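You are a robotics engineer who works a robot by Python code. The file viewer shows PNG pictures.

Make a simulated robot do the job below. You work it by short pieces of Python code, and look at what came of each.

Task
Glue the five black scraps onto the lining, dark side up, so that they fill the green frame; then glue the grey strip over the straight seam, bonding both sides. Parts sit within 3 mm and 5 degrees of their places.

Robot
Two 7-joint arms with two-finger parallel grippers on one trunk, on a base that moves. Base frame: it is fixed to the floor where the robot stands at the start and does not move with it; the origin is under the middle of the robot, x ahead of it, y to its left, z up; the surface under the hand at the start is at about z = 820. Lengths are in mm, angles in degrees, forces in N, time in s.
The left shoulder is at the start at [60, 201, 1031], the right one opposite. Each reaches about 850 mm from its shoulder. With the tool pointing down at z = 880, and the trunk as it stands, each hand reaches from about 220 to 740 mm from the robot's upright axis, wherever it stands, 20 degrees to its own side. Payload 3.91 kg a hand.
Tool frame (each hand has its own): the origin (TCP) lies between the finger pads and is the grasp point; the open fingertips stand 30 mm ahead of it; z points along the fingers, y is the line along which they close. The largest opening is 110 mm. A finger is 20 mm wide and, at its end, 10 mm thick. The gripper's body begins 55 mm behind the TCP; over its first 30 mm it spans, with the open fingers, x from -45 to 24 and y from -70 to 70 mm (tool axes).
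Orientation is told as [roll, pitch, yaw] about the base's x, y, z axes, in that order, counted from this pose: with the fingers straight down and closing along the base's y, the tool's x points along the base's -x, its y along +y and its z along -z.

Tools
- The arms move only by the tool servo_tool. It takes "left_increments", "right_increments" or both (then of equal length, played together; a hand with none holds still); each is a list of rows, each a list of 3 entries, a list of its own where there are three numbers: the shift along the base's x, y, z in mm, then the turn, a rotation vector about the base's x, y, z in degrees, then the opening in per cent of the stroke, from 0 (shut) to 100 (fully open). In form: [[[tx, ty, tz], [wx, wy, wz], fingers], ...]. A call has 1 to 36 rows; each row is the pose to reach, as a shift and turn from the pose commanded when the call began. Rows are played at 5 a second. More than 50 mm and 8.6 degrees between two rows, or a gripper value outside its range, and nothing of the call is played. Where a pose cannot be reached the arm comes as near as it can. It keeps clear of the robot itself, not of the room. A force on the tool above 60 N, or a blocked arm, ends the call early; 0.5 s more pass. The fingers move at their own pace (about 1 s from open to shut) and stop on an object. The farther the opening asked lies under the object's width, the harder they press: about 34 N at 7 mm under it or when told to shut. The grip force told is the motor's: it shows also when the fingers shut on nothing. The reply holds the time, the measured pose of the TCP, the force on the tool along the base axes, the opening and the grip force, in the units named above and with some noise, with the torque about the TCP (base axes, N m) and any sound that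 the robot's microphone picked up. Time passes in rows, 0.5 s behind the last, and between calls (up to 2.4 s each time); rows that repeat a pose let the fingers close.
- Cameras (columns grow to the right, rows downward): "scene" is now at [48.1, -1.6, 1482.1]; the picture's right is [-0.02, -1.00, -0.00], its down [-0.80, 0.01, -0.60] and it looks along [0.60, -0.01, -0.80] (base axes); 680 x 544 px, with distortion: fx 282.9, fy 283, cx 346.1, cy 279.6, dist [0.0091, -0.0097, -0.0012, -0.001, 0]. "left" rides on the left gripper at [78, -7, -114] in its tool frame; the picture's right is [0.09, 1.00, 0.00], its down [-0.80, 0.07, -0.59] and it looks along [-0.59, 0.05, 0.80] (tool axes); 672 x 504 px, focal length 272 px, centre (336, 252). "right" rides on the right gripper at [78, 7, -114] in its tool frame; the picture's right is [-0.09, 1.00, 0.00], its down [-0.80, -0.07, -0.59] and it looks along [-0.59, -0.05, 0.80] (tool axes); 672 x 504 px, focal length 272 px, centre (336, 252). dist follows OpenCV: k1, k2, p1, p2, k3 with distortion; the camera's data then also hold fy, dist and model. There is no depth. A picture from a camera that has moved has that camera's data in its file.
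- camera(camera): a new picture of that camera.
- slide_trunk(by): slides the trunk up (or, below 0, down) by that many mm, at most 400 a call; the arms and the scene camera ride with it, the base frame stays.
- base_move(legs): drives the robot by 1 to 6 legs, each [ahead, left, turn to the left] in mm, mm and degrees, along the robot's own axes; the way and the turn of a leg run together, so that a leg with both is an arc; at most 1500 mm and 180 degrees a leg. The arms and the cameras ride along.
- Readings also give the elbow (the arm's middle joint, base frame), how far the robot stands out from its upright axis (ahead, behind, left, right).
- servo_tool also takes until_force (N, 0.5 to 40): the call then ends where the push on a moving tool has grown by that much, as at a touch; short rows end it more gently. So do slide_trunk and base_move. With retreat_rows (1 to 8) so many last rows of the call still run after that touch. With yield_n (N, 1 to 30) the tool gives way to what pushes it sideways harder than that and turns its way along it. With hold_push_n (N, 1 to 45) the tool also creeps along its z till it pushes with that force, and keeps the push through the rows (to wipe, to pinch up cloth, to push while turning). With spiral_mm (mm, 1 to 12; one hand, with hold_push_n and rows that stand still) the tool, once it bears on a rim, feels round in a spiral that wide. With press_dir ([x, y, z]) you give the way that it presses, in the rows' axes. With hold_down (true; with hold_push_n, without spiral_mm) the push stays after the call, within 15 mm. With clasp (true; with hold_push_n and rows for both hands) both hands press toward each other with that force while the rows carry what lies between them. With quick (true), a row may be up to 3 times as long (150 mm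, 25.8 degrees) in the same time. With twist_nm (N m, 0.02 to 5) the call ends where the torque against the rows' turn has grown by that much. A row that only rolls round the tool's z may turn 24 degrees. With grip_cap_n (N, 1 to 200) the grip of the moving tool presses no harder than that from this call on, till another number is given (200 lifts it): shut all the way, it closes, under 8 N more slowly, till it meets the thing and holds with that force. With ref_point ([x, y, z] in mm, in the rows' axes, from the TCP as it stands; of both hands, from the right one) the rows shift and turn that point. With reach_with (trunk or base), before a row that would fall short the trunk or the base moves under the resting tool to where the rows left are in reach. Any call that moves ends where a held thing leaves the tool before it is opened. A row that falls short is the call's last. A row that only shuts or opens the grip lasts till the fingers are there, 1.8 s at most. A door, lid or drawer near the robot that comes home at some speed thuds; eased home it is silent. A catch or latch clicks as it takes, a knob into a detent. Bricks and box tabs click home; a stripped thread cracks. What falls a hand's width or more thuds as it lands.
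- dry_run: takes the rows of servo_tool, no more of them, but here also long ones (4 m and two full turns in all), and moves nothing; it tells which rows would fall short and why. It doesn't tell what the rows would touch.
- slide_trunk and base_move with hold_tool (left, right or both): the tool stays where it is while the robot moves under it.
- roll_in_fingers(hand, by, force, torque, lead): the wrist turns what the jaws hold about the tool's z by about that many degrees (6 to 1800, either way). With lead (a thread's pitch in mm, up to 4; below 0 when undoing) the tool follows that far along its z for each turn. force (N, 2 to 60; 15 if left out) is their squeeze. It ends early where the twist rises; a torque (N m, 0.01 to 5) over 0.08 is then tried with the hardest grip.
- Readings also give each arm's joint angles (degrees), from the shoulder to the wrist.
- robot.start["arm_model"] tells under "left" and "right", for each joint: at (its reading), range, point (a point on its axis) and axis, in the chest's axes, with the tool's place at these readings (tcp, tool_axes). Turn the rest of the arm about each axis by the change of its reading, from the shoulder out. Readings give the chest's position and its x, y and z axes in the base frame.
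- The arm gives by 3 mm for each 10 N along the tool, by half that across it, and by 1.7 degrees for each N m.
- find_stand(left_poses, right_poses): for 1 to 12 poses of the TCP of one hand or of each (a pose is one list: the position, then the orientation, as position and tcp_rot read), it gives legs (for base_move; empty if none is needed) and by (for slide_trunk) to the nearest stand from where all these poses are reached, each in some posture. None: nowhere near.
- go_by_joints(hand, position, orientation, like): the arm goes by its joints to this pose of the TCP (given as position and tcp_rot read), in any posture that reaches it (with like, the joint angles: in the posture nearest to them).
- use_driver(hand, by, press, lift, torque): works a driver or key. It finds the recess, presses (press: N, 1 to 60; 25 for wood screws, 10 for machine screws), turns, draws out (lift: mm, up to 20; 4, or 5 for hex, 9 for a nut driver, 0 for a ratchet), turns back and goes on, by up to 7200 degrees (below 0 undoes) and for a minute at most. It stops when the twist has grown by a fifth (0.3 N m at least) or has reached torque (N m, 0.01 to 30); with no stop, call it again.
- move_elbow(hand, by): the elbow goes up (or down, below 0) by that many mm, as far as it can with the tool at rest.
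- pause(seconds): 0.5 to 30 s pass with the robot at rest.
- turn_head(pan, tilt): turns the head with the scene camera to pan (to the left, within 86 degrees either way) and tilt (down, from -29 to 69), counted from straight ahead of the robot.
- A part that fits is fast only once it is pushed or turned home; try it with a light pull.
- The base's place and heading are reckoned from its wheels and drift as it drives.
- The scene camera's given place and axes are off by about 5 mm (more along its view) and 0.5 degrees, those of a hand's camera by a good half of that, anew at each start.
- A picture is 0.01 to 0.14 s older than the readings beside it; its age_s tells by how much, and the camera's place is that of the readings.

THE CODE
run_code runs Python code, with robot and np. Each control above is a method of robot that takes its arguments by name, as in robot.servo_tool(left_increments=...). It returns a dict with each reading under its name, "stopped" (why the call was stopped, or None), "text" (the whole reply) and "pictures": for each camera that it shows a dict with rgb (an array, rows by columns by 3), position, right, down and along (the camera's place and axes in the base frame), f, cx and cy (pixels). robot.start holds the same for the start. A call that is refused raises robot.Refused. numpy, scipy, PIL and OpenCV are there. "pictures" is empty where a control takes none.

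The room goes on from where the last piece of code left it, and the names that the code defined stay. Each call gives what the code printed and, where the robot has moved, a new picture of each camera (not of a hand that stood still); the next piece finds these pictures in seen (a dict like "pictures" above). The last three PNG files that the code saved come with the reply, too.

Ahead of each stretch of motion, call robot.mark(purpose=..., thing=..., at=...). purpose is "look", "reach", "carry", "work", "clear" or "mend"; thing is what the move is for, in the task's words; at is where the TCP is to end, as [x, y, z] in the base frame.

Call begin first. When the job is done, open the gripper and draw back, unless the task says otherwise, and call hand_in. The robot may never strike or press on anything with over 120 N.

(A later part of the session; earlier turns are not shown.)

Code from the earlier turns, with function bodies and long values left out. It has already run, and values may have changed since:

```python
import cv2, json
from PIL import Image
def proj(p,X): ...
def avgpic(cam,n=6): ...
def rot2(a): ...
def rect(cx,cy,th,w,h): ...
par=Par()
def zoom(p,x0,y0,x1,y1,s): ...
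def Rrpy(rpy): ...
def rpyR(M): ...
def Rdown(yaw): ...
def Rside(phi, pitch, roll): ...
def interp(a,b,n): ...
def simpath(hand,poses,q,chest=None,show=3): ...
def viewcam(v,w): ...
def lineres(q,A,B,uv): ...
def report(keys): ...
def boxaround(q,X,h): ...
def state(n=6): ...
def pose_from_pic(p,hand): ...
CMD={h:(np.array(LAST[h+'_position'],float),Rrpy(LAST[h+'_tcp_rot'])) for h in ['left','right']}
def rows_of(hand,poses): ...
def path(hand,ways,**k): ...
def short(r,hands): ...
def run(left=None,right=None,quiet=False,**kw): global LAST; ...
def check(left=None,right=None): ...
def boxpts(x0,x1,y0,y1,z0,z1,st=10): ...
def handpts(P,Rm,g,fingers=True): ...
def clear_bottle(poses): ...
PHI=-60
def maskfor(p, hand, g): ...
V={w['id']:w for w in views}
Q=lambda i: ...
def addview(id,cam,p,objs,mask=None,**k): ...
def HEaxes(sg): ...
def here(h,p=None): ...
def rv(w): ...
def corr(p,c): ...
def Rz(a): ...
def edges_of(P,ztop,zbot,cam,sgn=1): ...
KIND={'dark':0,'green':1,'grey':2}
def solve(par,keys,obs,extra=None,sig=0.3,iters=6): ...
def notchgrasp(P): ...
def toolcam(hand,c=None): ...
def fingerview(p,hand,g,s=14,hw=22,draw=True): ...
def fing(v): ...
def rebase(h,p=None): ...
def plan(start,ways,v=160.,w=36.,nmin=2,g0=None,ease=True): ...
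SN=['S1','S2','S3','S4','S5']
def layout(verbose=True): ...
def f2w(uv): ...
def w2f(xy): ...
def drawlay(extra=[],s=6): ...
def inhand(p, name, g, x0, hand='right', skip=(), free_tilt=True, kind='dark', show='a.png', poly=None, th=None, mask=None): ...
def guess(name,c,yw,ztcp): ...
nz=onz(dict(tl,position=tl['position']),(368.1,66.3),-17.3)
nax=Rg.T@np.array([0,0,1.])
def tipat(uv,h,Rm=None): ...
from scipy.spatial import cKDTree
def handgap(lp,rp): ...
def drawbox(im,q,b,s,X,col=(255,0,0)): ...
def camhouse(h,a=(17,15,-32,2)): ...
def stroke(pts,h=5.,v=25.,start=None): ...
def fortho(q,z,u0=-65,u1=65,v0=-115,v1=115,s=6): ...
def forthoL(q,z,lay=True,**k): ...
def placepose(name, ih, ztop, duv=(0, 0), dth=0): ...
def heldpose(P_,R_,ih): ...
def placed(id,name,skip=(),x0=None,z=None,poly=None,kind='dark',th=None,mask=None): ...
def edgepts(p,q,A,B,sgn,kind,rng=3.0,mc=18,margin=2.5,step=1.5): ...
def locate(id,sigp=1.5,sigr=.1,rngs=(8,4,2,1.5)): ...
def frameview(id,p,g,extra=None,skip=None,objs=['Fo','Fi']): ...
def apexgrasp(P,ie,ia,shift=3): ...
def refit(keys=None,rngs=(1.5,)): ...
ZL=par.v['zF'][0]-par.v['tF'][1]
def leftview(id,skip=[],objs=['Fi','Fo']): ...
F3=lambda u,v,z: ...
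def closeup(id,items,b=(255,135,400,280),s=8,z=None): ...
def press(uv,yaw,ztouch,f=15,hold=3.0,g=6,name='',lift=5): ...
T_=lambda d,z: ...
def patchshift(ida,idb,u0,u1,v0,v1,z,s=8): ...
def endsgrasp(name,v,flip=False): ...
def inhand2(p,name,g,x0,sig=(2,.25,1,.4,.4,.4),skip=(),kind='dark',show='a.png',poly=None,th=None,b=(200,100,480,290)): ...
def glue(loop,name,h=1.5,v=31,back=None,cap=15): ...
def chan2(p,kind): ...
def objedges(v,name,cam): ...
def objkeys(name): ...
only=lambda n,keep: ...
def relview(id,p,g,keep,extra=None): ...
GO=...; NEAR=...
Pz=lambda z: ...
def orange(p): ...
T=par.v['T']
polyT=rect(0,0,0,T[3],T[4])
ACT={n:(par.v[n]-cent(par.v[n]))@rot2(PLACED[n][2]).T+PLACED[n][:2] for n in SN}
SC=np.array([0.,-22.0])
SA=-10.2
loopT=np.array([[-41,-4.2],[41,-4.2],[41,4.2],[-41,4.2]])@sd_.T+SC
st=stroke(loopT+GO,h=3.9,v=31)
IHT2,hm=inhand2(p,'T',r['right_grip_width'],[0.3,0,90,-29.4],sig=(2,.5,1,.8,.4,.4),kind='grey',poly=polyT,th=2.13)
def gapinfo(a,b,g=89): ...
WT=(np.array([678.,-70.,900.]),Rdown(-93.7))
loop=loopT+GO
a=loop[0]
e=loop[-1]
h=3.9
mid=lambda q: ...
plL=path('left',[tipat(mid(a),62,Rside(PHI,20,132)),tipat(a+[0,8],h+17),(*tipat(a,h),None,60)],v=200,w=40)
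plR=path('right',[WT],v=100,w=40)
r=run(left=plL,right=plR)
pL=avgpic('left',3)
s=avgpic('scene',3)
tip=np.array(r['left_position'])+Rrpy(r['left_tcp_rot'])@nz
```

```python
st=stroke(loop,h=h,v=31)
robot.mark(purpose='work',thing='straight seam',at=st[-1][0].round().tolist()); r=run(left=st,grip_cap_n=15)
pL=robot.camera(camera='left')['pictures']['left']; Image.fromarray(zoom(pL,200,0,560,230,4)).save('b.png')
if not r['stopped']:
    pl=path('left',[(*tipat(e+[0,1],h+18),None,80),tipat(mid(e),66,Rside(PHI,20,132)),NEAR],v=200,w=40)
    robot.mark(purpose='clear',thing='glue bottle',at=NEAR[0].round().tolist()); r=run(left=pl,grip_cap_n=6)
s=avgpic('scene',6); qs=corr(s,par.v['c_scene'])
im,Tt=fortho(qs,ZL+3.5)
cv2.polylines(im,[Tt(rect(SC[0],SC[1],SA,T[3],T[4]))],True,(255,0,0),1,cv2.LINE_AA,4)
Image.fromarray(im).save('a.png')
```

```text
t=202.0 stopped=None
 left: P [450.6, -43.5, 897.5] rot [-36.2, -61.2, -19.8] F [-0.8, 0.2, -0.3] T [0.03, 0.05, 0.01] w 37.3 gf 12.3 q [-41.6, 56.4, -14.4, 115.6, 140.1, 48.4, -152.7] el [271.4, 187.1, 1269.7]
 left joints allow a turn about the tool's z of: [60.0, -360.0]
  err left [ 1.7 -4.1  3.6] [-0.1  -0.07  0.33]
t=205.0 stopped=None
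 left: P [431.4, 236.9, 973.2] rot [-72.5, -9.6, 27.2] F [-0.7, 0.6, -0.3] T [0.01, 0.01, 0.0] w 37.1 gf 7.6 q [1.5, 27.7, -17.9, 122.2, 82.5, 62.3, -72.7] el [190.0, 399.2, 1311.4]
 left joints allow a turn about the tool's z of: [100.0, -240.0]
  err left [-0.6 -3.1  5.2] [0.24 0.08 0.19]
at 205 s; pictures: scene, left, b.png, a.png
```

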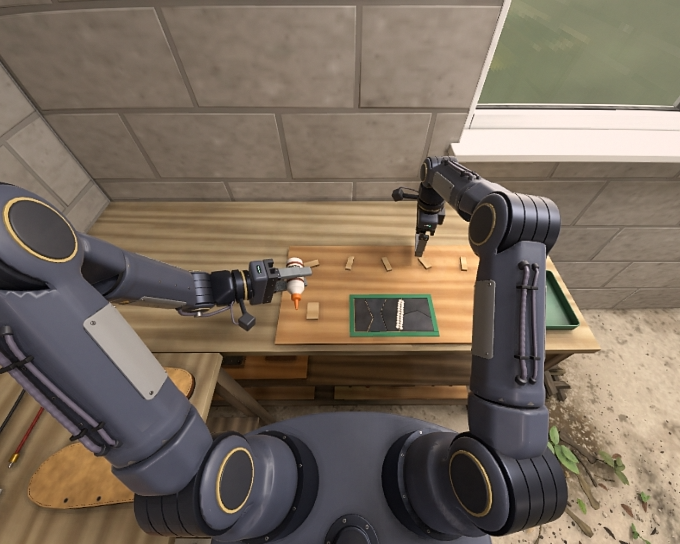

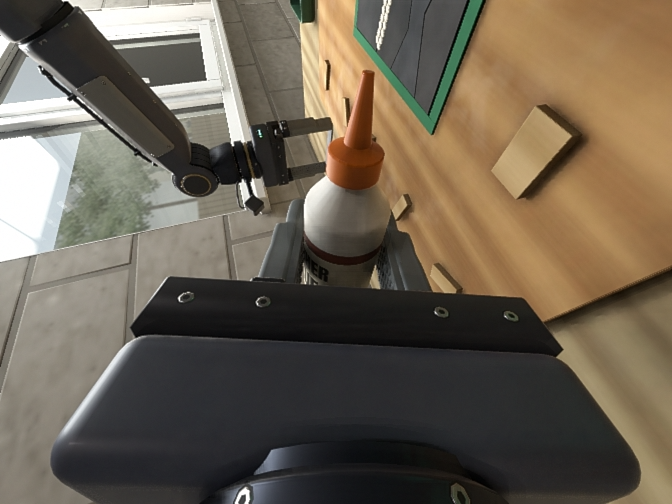

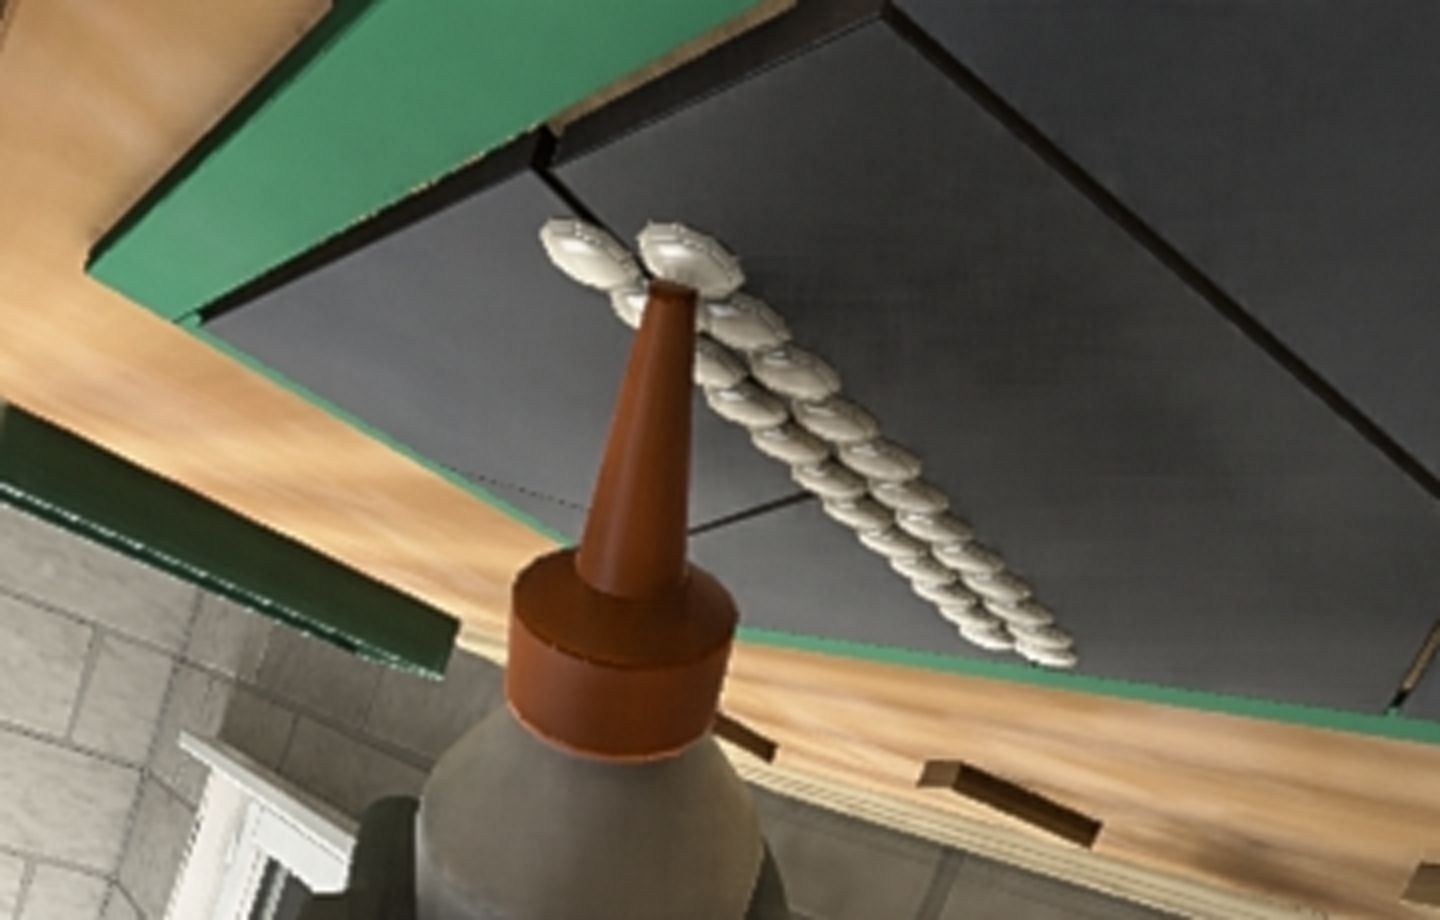

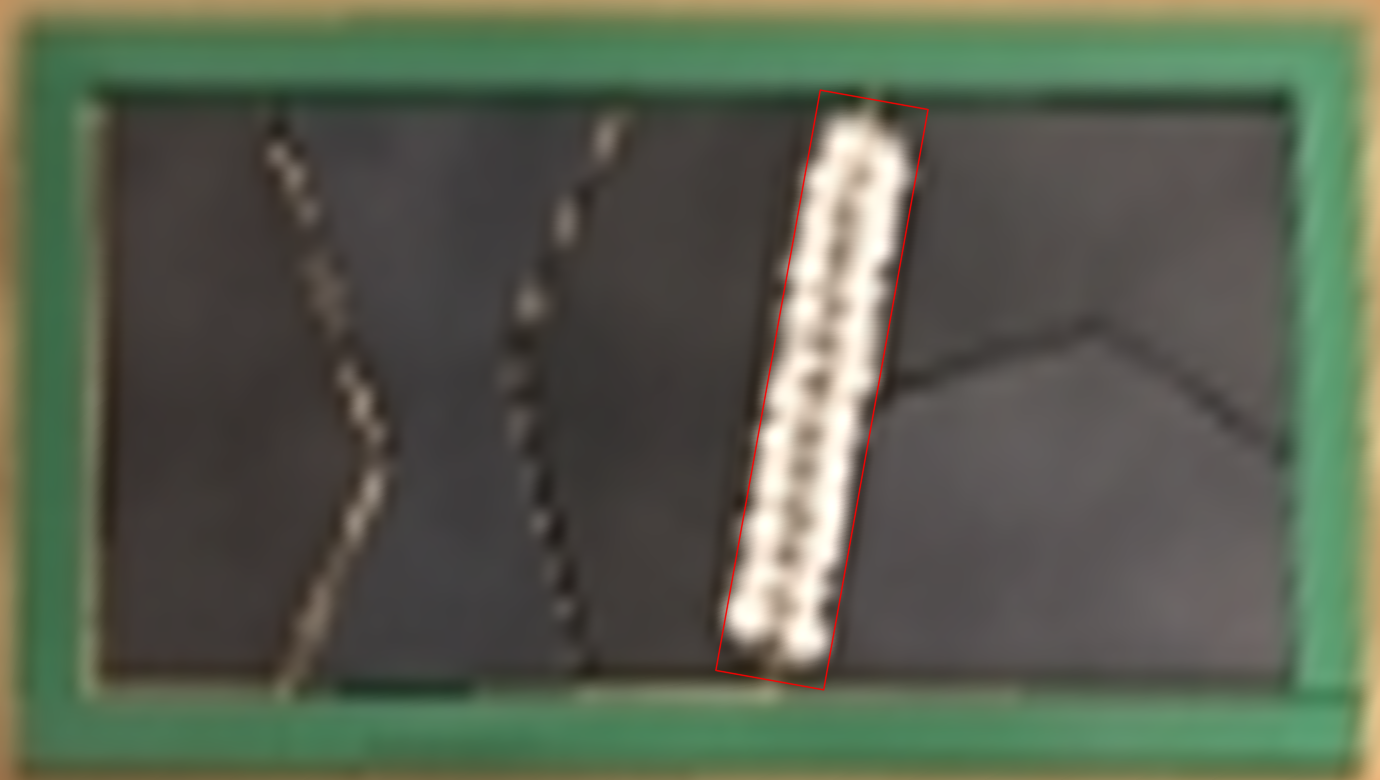

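```python
IHT=np.array([0.0,0.0,89.97,-29.1,0,0])
TG=np.array([0.1,-21.7]); TH=-10.25
yawT=TH+par.v['F'][2]-IHT[2]
PpT=np.r_[f2w(TG)-rot2(yawT)@IHT[:2],866.3]; RpT=Rdown(yawT); print(PpT,yawT)
pl=path('right',[(PpT+[50,-10,28],RpT),(PpT+[0,0,15],RpT),(PpT+[0,0,7],RpT,None,40)],v=190,w=40)
print([a[0].round().tolist() for a in pl], gapinfo(CMD['left'],pl[-1]))
robot.mark(purpose='carry',thing='grey strip',at=PpT.round().tolist())
r=run(right=pl,grip_cap_n=10)
p=avgpic('right',4)
P_,R_=frameview('r41',p,97.6,hm,objs=['Fo','Fg'])
print(heldpose(P_,R_,IHT))
Image.fromarray(zoom(p,180,30,480,290,4)).save('a.png')
```

```text
[445.24 -20.92 866.3 ] -93.70568761278597
[[658.0, -66.0, 900.0], [622.0, -58.0, 900.0], [587.0, -50.0, 899.0], [551.0, -43.0, 897.0], [516.0, -35.0, 896.0], [479.0, -28.0, 892.0], [445.0, -21.0, 882.0], [445.0, -21.0, 876.0], [445.0, -21.0, 873.0]] (np.float64(116.8), array([ 10., -31.,  30.]), array([ 106.,   -4., -129.]), array([437., 200., 986.]), array([ 448.,   85., 1002.]))
t=207.9 stopped=None
 right: P [443.1, -21.3, 874.1] rot [0.0, 0.1, -93.5] F [0.5, 0.6, -0.1] T [-0.03, 0.01, 0.01] w 97.6 gf 8.5 q [-25.1, 34.6, -17.0, 111.6, -15.9, 39.7, 123.8] el [270.9, -122.4, 1319.1]
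 right joints allow a turn about the tool's z of: [110.0, -340.0]
  err right [-2.1 -0.4  0.8] [ 0.1  -0.01  0.21]
r41 (0.137, 301) d [ 0.04  0.1  -0.15  0.04 -0.02  0.01] sd [0.49 1.17 0.87] TCP by picture [445.3  -21.42 873.43] [  0.07  -0.04 -93.46]
    {'Fo.1': (74, -0.32), 'Fo.3': (110, -0.41), 'Fg.1': (26, 0.49), 'Fg.3': (91, 0.43)}
(array([  0.14, -22.23]), np.float64(-9.9997974495364), np.float64(844.3257570196629), array([-0.07,  0.04]))
at 208 s; pictures: scene, right, a.png
```

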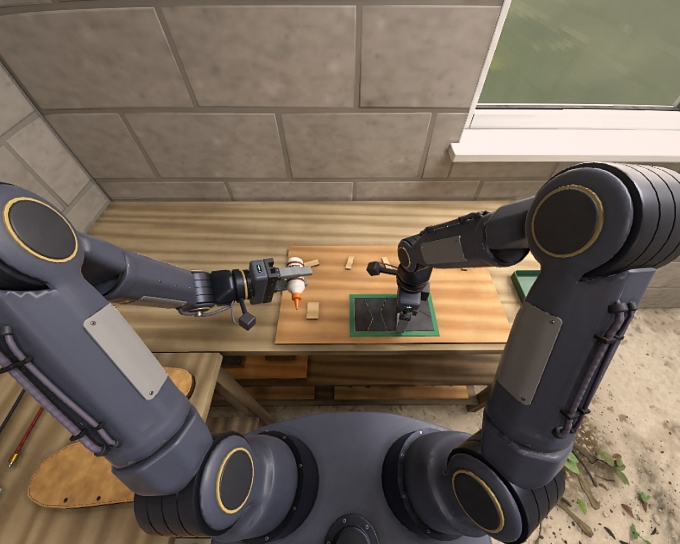

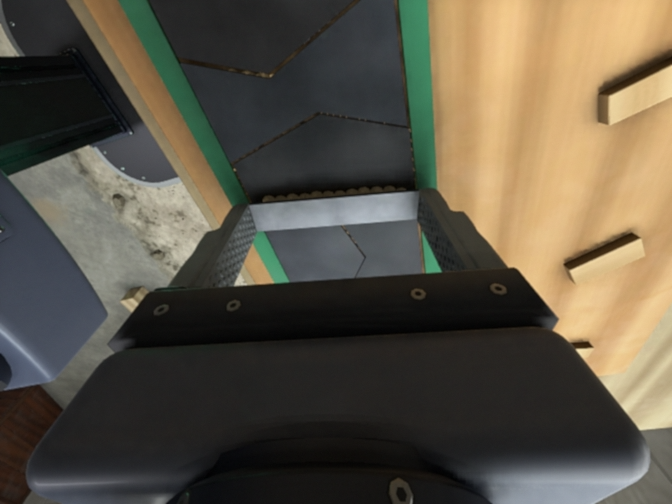

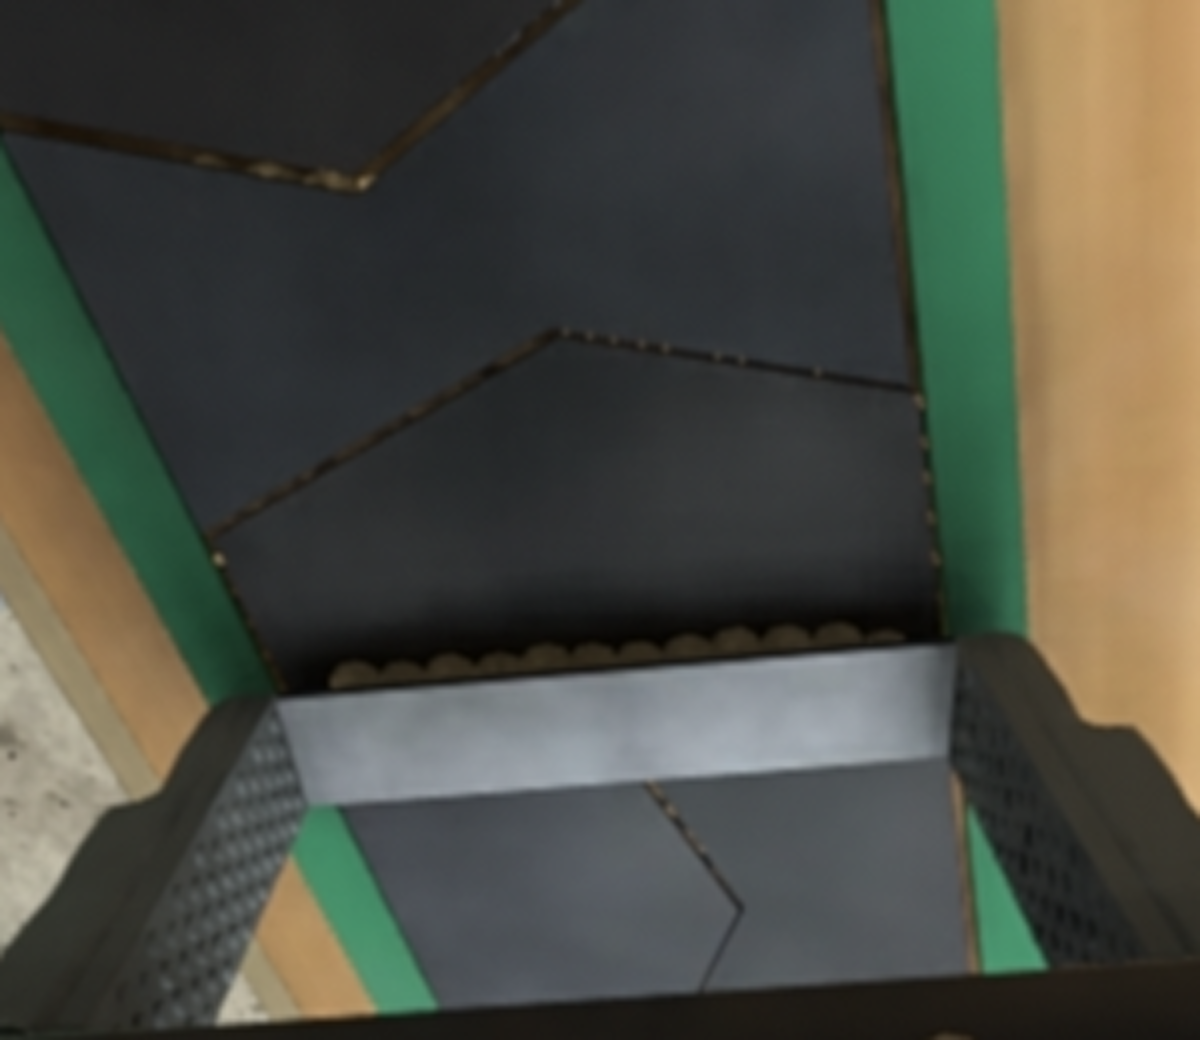

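```python
q=viewcam(par.v,V['r41']); q['rgb']=p['rgb']
im,Tt=fortho(q,ZL+2.93)
im=np.clip(im.astype(float)*1.7,0,255).astype(np.uint8)
for n in SN: cv2.polylines(im,[Tt(ACT[n])],True,(255,0,0),1,cv2.LINE_AA,4)
Image.fromarray(im).save('a.png')
im,Tt=fortho(q,ZL+2.93)
im=np.clip(im.astype(float)*1.7,0,255).astype(np.uint8)
Image.fromarray(im).save('b.png')
```

```text
at 208 s; pictures: a.png, b.png
```

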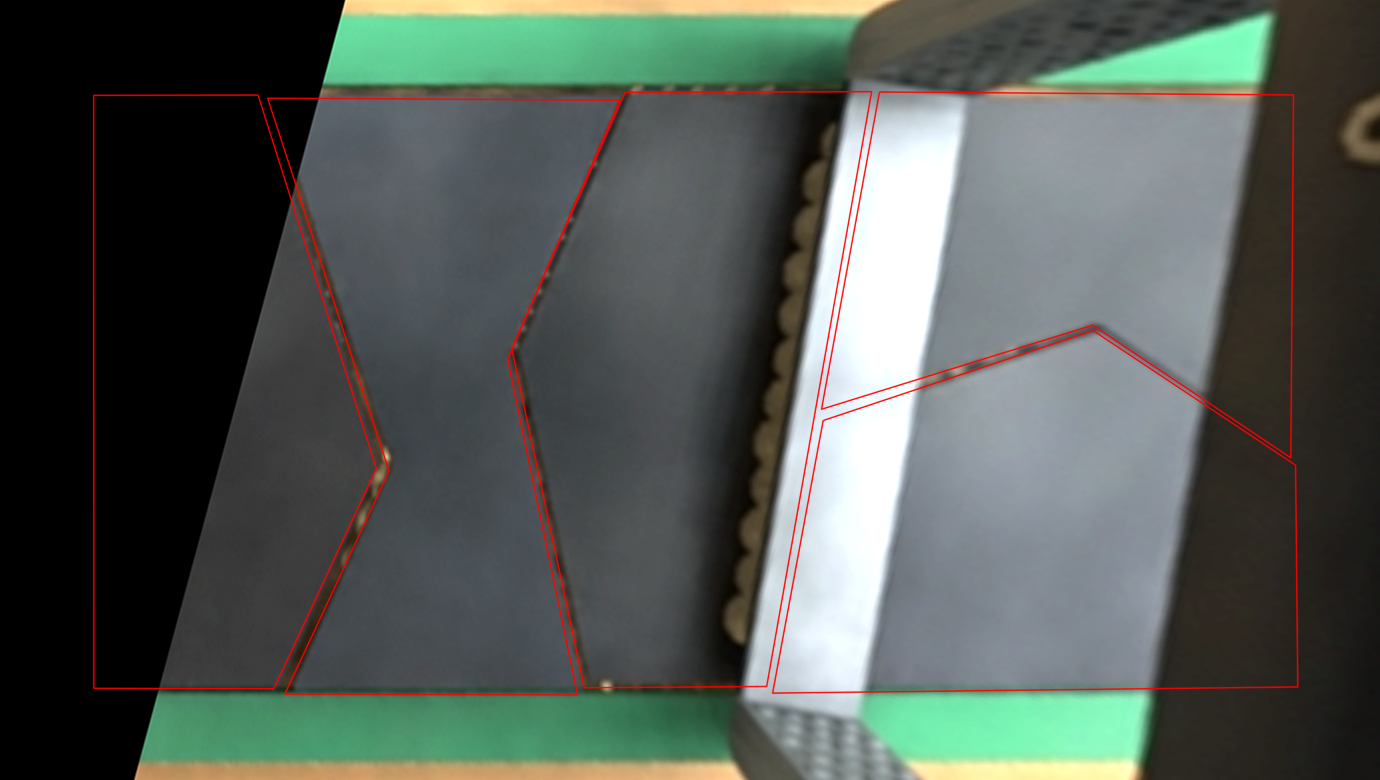

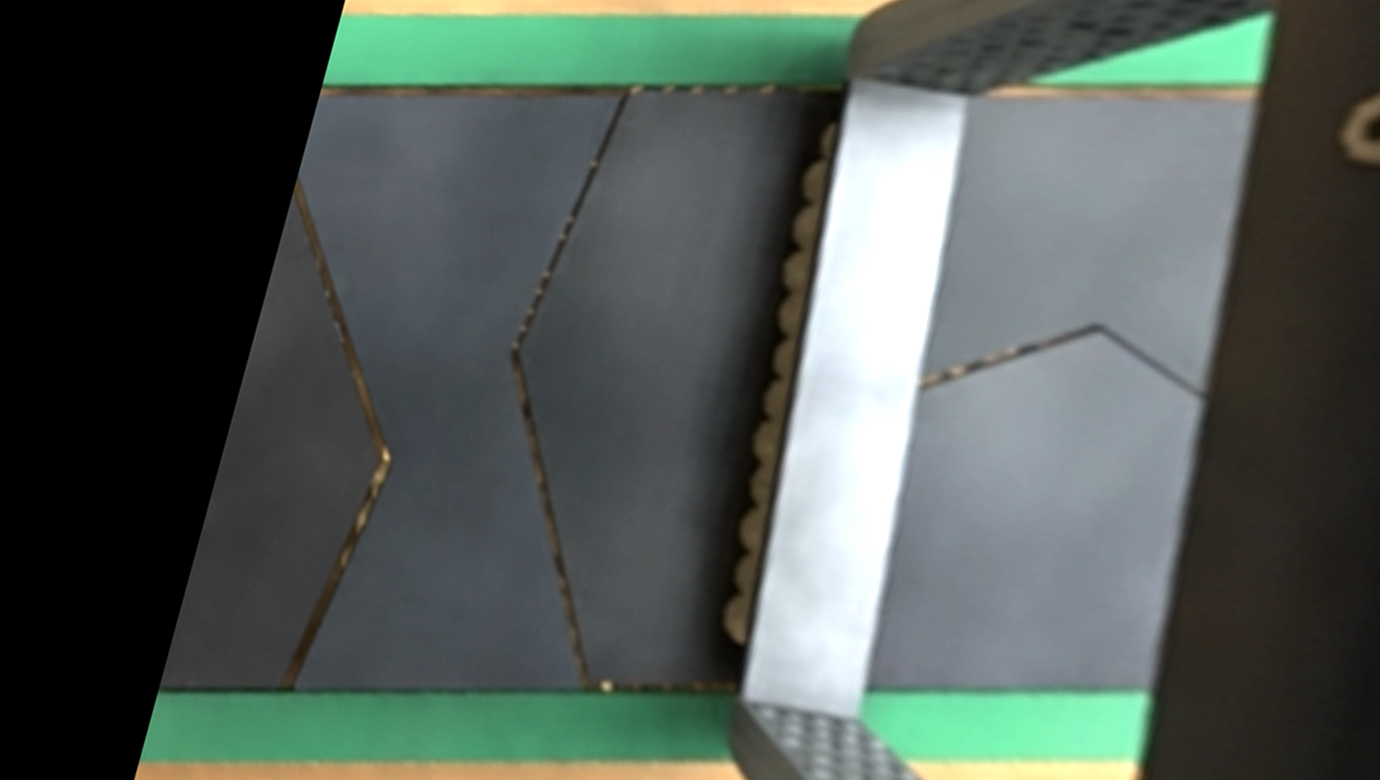

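```python
CMD['right']=(P_+[0,0.5,0],R_)
rows=[(PpT+[0,0,3.5],RpT,0),(PpT+[0,0,1.2],RpT,0),(PpT,RpT,0)]
robot.mark(purpose='carry',thing='grey strip',at=PpT.round().tolist())
r=run(right=rows,grip_cap_n=10)
p=avgpic('right',3)
P_,R_=frameview('r42',p,97.6,hm,objs=['Fo','Fg']); print(heldpose(P_,R_,IHT))
Image.fromarray(zoom(p,200,100,480,290,5)).save('b.png')
if not r['stopped'] and abs(r['right_contact_force'][2])<8:
    Pc,Rc=CMD['right']
    robot.mark(purpose='clear',thing='grey strip',at=(Pc+[0,0,8]).round().tolist())
    r=run(right=[(Pc,Rc,96)]*3+[(Pc+[0,0,3],Rc,96),(Pc+[0,0,8],Rc,96)],grip_cap_n=200)
    p=avgpic('right',4)
    P_,R_=frameview('r43',p,105.4,None,objs=['Fo','Fg'])
    xT=placed('r43','T',x0=[TG[0],TG[1],TH],z=ZL+2.93+2.13,poly=polyT,kind='grey',th=2.13)
    q=viewcam(par.v,V['r43']); q['rgb']=p['rgb']
    im,Tt=fortho(q,ZL+2.93); im=np.clip(im.astype(float)*1.4,0,255).astype(np.uint8)
    for n in SN: cv2.polylines(im,[Tt(ACT[n])],True,(255,0,0),1,cv2.LINE_AA,4)
    Image.fromarray(im).save('a.png')
```

```text
t=208.8 stopped=None
 right: P [445.2, -22.6, 867.9] rot [0.0, 0.1, -93.9] F [0.7, -0.1, 3.0] T [-0.05, -0.01, 0.03] w 97.6 gf 7.7 q [-24.9, 35.5, -17.2, 111.7, -15.8, 38.7, 124.1] el [274.3, -120.5, 1316.4]
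 right joints allow a turn about the tool's z of: [110.0, -340.0]
  err right [-0.  -1.7  1.6] [ 0.1  -0.01 -0.19]
r42 (0.143, 271) d [ 1.38  0.2  -0.91  0.01 -0.01  0.03] sd [0.49 1.16 0.87] TCP by picture [445.59 -21.29 867.39] [  0.02  -0.1  -93.96]
    {'Fo.1': (71, -0.31), 'Fo.3': (104, -0.37), 'Fg.1': (10, 0.34), 'Fg.3': (86, 0.57)}
(array([  0.41, -22.16]), np.float64(-10.509013751104044), np.float64(838.2858081988368), array([-0.02,  0.11]))
t=210.7 stopped=None
 right: P [444.2, -21.5, 875.2] rot [-0.1, 0.1, -93.9] F [0.8, 0.1, 0.1] T [0.0, 0.02, 0.0] w 105.6 gf 0.0 q [-25.3, 34.7, -17.2, 111.4, -15.7, 40.1, 124.1] el [270.4, -125.3, 1319.4]
 right joints allow a turn about the tool's z of: [110.0, -340.0]
  err right [-1.  -0.6  0.9] [ 0.11  0.09 -0.19]
r43 (0.14, 323) d [ 1.09  0.16 -0.72  0.03  0.    0.  ] sd [0.5  1.17 0.87] TCP by picture [445.88 -20.94 874.09] [ -0.14  -0.08 -94.03]
    {'Fo.1': (74, -0.35), 'Fo.3': (115, -0.39), 'Fg.1': (29, 0.34), 'Fg.3': (105, 0.42)}
placed T [  0.52 -24.03 -10.42] off  {0: (3, -0.35), 1: (13, 0.06), 2: (57, -0.02)}
at 211 s; pictures: scene, right, b.png, a.png
```

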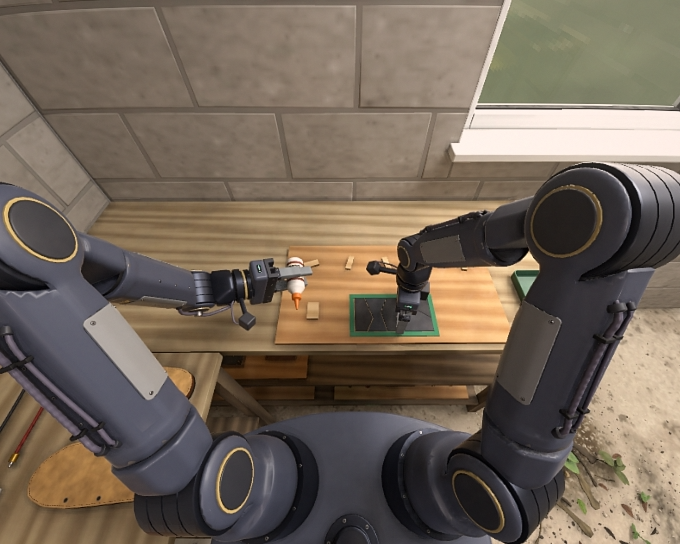

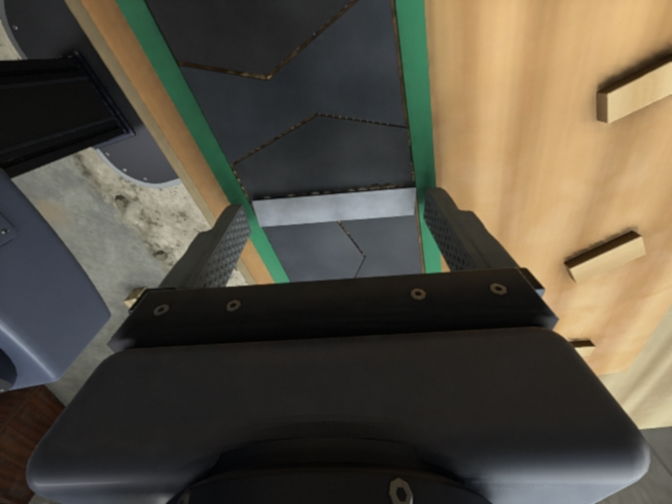

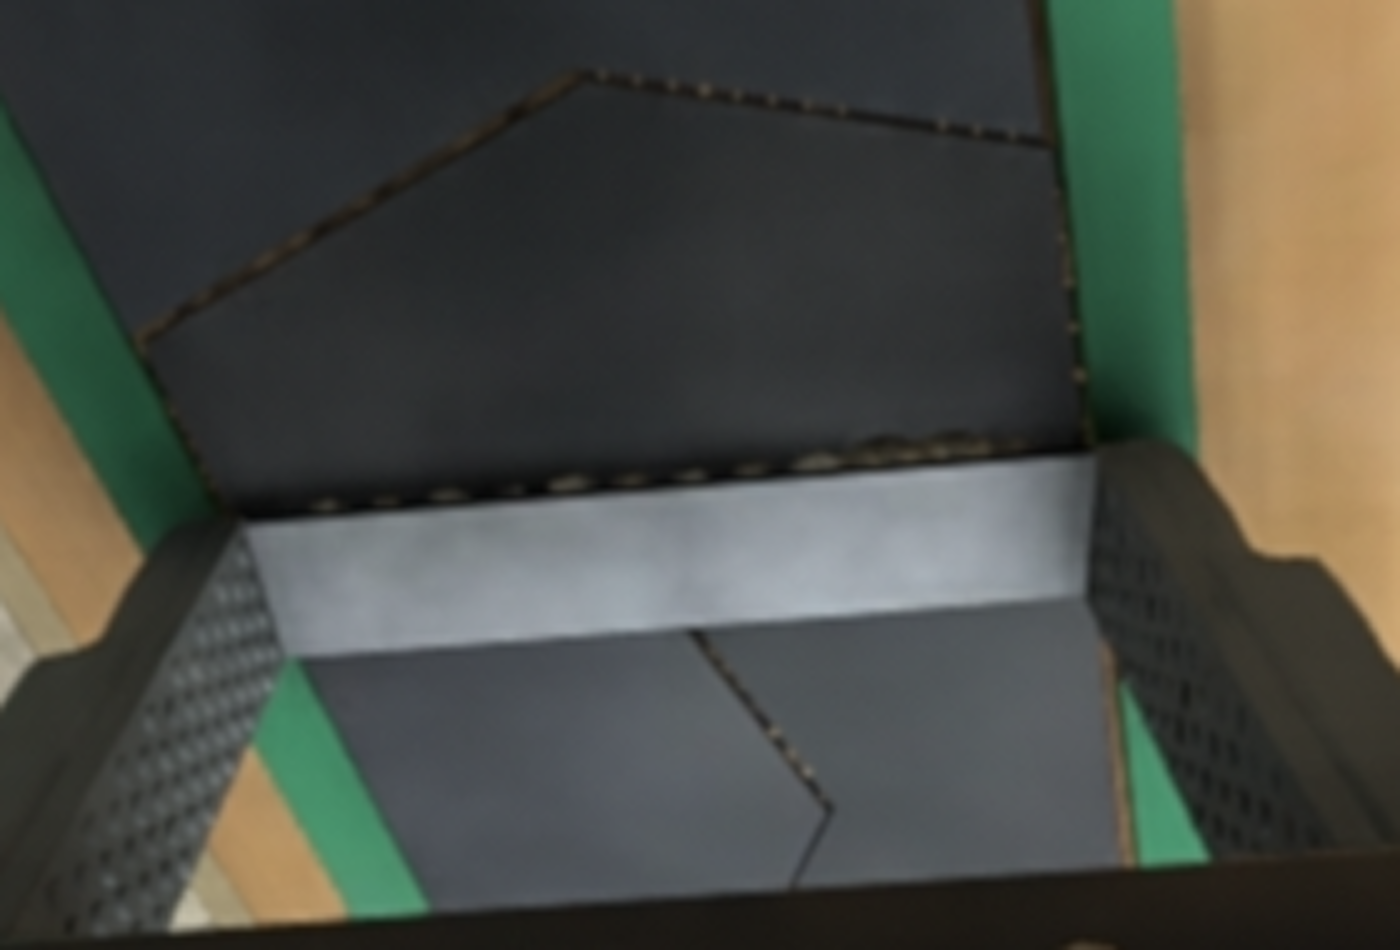

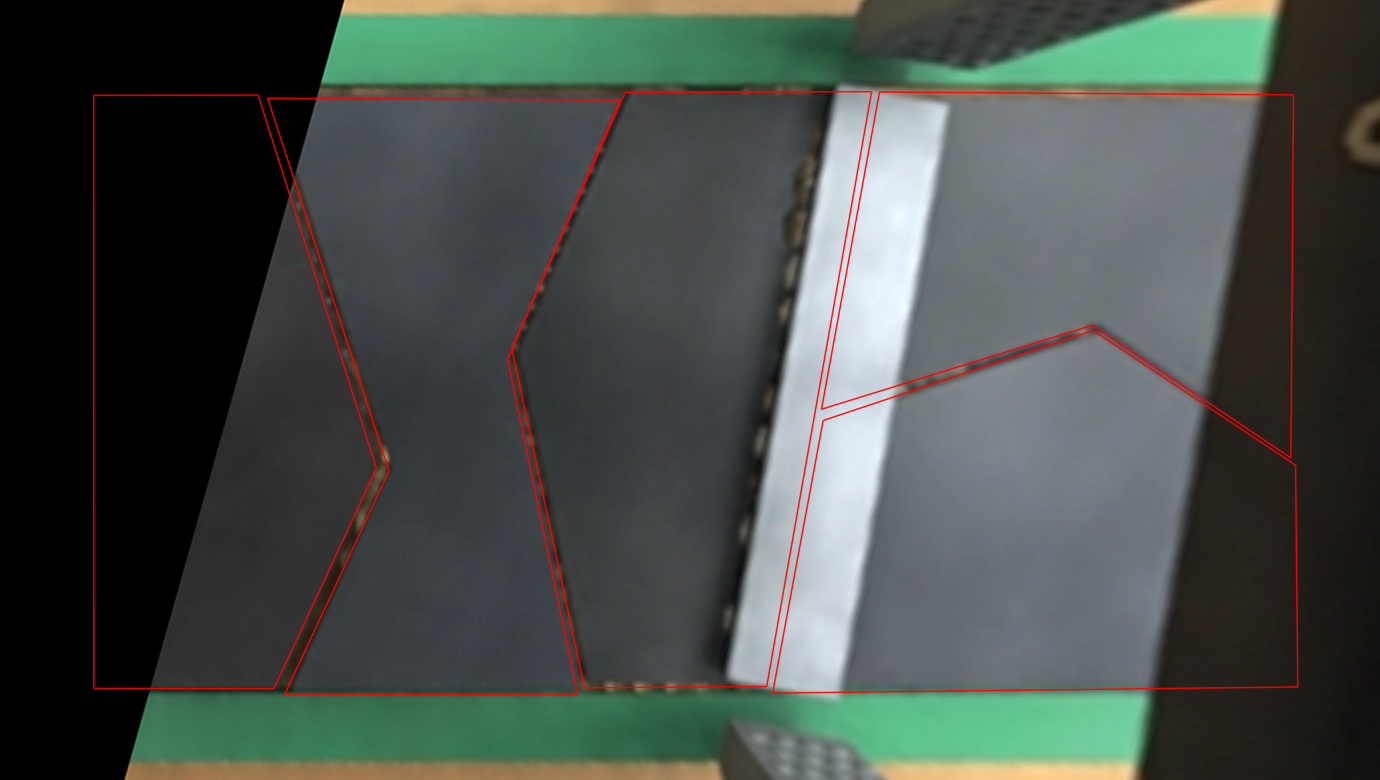

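```python
print(par.v['zS'],par.v['zT'],par.v['b_right'],KIND)
p=avgpic('right',8)
im=zoom(p,235,170,435,240,7); im=(255*(im/255.)**0.55).astype(np.uint8); Image.fromarray(im).save('a.png')
pL=avgpic('left',4); Image.fromarray(zoom(pL,330,0,470,100,9)).save('b.png')
# profile across the strip in the top-down view, along its whole length
q=viewcam(par.v,V['r43']); q['rgb']=p['rgb']; g=p['rgb'].astype(np.float32).mean(2)
def prof(pts3):
    uv=proj(q,pts3).astype(np.float32); return cv2.remap(g,uv[...,0],uv[...,1],cv2.INTER_LINEAR)
ss=np.arange(-40,40.1,1.); tt=np.arange(-20,16,.25); S_,T_=np.meshgrid(ss,tt)
W=f2w(np.stack([S_,T_],-1)@rot2(-10.4).T+SC); pr=np.median(prof(np.concatenate([W,np.full(S_.shape+(1,),ZL+2.93)],-1)),1)
print([(t,int(v)) for t,v in zip(tt[::2],pr[::2])])
ss=np.arange(-58,58,.25); tt=np.arange(-8,3,.5); S_,T_=np.meshgrid(ss,tt)
W=f2w(np.stack([S_,T_],-1)@rot2(-10.4).T+SC); pr=np.median(prof(np.concatenate([W,np.full(S_.shape+(1,),ZL+2.93)],-1)),0)
print([(t,int(v)) for t,v in zip(ss[::2],pr[::2]) if 45<abs(t)<55])
print(w2f(q['position'][:2]),q['position'][2])
```

```text
[840.18   2.93] [840.69   2.13] [-0.05 -0.28  0.03] {'dark': 0, 'green': 1, 'grey': 2, 'gg': 1}
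[(np.float64(-20.0), 84), (np.float64(-19.5), 84), (np.float64(-19.0), 84), (np.float64(-18.5), 84), (np.float64(-18.0), 83), (np.float64(-17.5), 83), (np.float64(-17.0), 83), (np.float64(-16.5), 82), (np.float64(-16.0), 82), (np.float64(-15.5), 82), (np.float64(-15.0), 81), (np.float64(-14.5), 81), (np.float64(-14.0), 81), (np.float64(-13.5), 80), (np.float64(-13.0), 85), (np.float64(-12.5), 104), (np.float64(-12.0), 130), (np.float64(-11.5), 157), (np.float64(-11.0), 170), (np.float64(-10.5), 172), (np.float64(-10.0), 171), (np.float64(-9.5), 171), (np.float64(-9.0), 171), (np.float64(-8.5), 171), (np.float64(-8.0), 171), (np.float64(-7.5), 171), (np.float64(-7.0), 171), (np.float64(-6.5), 171), (np.float64(-6.0), 170), (np.float64(-5.5), 169), (np.float64(-5.0), 168), (np.float64(-4.5), 167), (np.float64(-4.0), 166), (np.float64(-3.5), 164), (np.float64(-3.0), 162), (np.float64(-2.5), 160), (np.float64(-2.0), 158), (np.float64(-1.5), 157), (np.float64(-1.0), 155), (np.float64(-0.5), 154), (np.float64(0.0), 152), (np.float64(0.5), 151), (np.float64(1.0), 149), (np.float64(1.5), 149), (np.float64(2.0), 148), (np.float64(2.5), 147), (np.float64(3.0), 146), (np.float64(3.5), 145), (np.float64(4.0), 145), (np.float64(4.5), 145), (np.float64(5.0), 147), (np.float64(5.5), 147), (np.float64(6.0), 139), (np.float64(6.5), 113), (np.float64(7.0), 71), (np.float64(7.5), 39), (np.float64(8.0), 33), (np.float64(8.5), 36), (np.float64(9.0), 36), (np.float64(9.5), 32), (np.float64(10.0), 30), (np.float64(10.5), 33), (np.float64(11.0), 37), (np.float64(11.5), 42), (np.float64(12.0), 45), (np.float64(12.5), 48), (np.float64(13.0), 50), (np.float64(13.5), 51), (np.float64(14.0), 52), (np.float64(14.5), 52), (np.float64(15.0), 53), (np.float64(15.5), 53)]
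[(np.float64(-54.5), 68), (np.float64(-54.0), 69), (np.float64(-53.5), 70), (np.float64(-53.0), 71), (np.float64(-52.5), 72), (np.float64(-52.0), 73), (np.float64(-51.5), 70), (np.float64(-51.0), 76), (np.float64(-50.5), 96), (np.float64(-50.0), 123), (np.float64(-49.5), 138), (np.float64(-49.0), 142), (np.float64(-48.5), 141), (np.float64(-48.0), 141), (np.float64(-47.5), 141), (np.float64(-47.0), 142), (np.float64(-46.5), 143), (np.float64(-46.0), 144), (np.float64(-45.5), 145), (np.float64(45.5), 148), (np.float64(46.0), 147), (np.float64(46.5), 144), (np.float64(47.0), 142), (np.float64(47.5), 140), (np.float64(48.0), 137), (np.float64(48.5), 133), (np.float64(49.0), 131), (np.float64(49.5), 130), (np.float64(50.0), 124), (np.float64(50.5), 108), (np.float64(51.0), 91), (np.float64(51.5), 76), (np.float64(52.0), 57), (np.float64(52.5), 50), (np.float64(53.0), 50), (np.float64(53.5), 53), (np.float64(54.0), 53), (np.float64(54.5), 53)]
[23.17 52.03] 988.3600893386151
at 211 s; pictures: a.png, b.png
```

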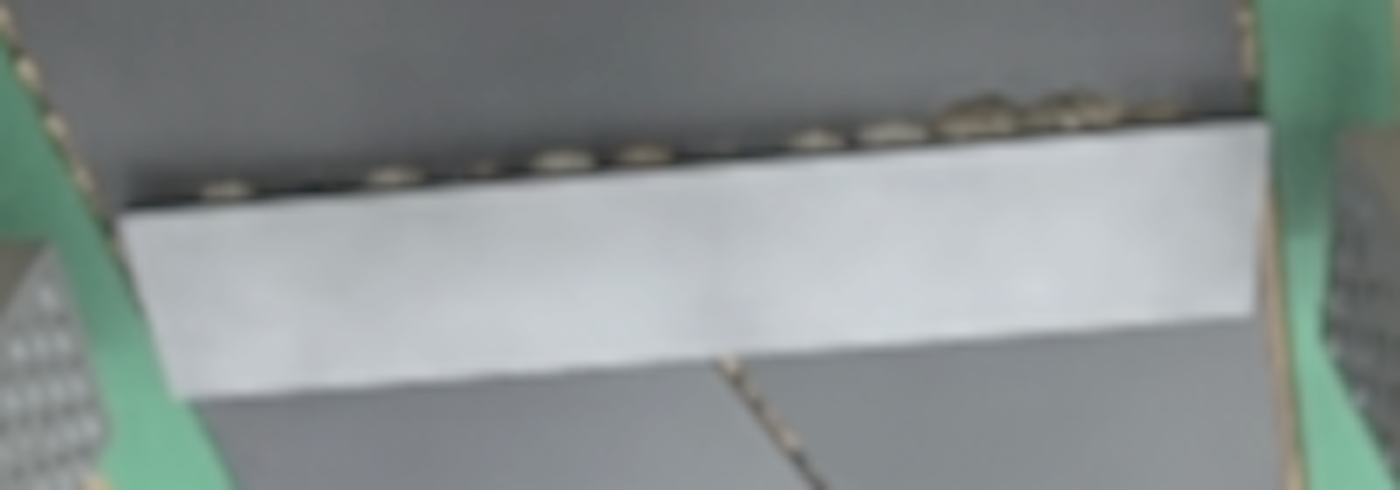

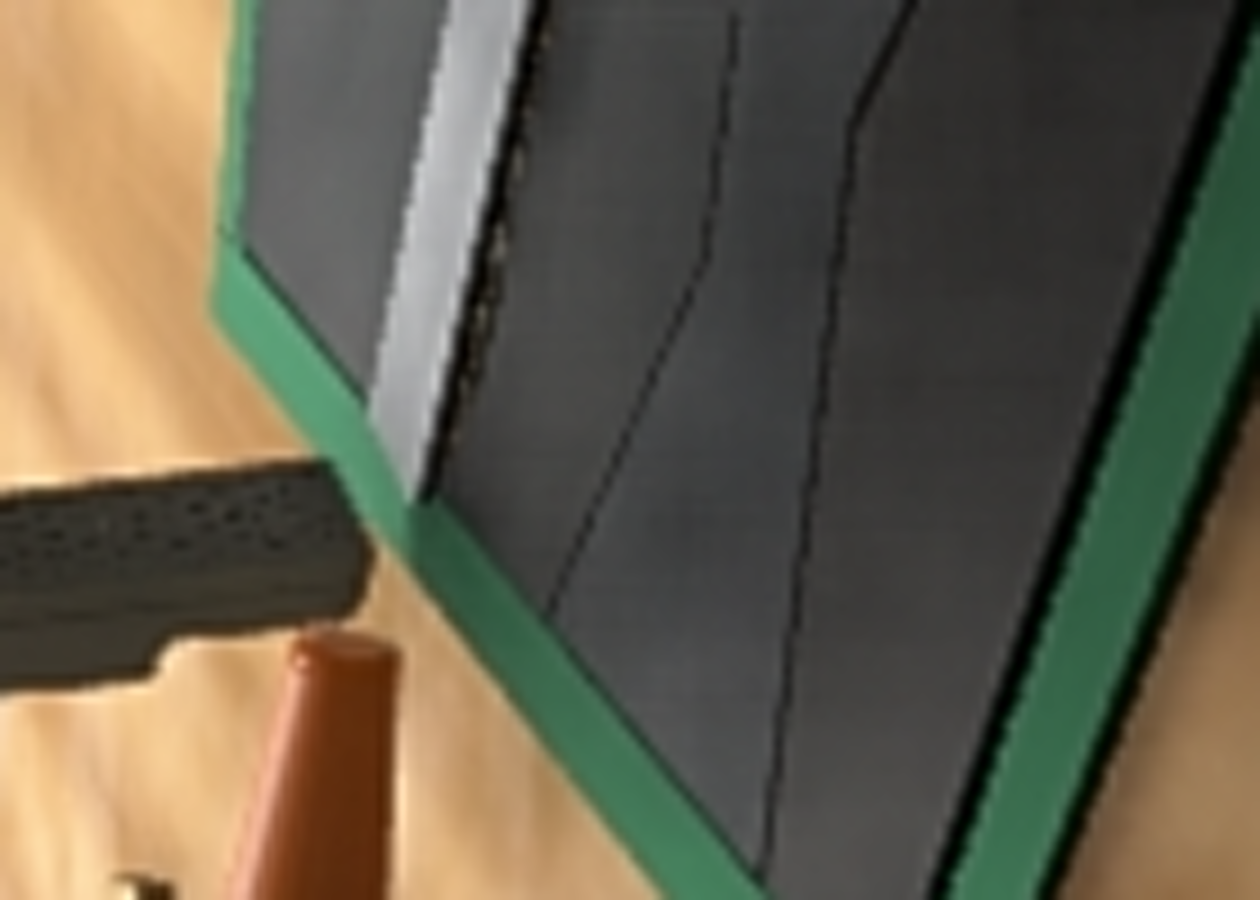

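```python
CMD['right']=(P_+[0,0.5,0],R_)
r=press((0.2,-21.8),-93.8,870.4,f=20,hold=4.0,g=48,name='grey strip',lift=3.5)
p=avgpic('right',6)
P_,R_=frameview('r44',p,52.8,None,objs=['Fo','Fg'])
im=zoom(p,235,170,435,240,7); im=(255*(im/255.)**0.55).astype(np.uint8); Image.fromarray(im).save('a.png')
pL=avgpic('left',4); Image.fromarray(zoom(pL,330,0,470,100,9)).save('b.png')
print(r['right_mean force'],r['right_wrist_torque'])
```

```text
t=212.2 stopped=None
 right: P [444.3, -22.7, 871.1] rot [-0.2, -0.1, -93.4] F [-0.9, -0.2, 1.0] T [-0.01, 0.01, 0.01] w 52.6 gf 0.0 q [-25.0, 35.1, -17.2, 111.5, -15.8, 39.6, 123.6] el [272.2, -123.7, 1319.0]
 right joints allow a turn about the tool's z of: [110.0, -340.0]
  err right [-1.  -1.7  0.7] [-0.09  0.21  0.4 ]
t=216.4 stopped=None
 right: P [445.0, -21.8, 869.7] rot [-0.1, 0.2, -93.4] F [-0.5, -1.2, 18.3] T [-0.01, 0.13, 0.01] w 52.5 gf 0.2 q [-24.8, 35.3, -17.2, 111.4, -15.6, 39.1, 123.3] el [271.5, -123.2, 1317.5]
 right joints allow a turn about the tool's z of: [110.0, -340.0]
  err right [-0.3 -0.8 -0.7] [0.21 0.09 0.4 ]
r44 (0.085, 285) d [ 0.84 -0.15 -0.17  0.   -0.03  0.07] sd [0.48 1.17 0.87] TCP by picture [445.98 -21.67 869.71] [  0.02   0.1  -93.42]
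    {'Fo.1': (100, -0.35), 'Fo.3': (96, -0.32), 'Fg.1': (55, 0.42), 'Fg.3': (34, 0.31)}
[-1.95, -1.08, 19.29] [-0.01, 0.13, 0.01]
at 216 s; pictures: scene, right, a.png, b.png
```

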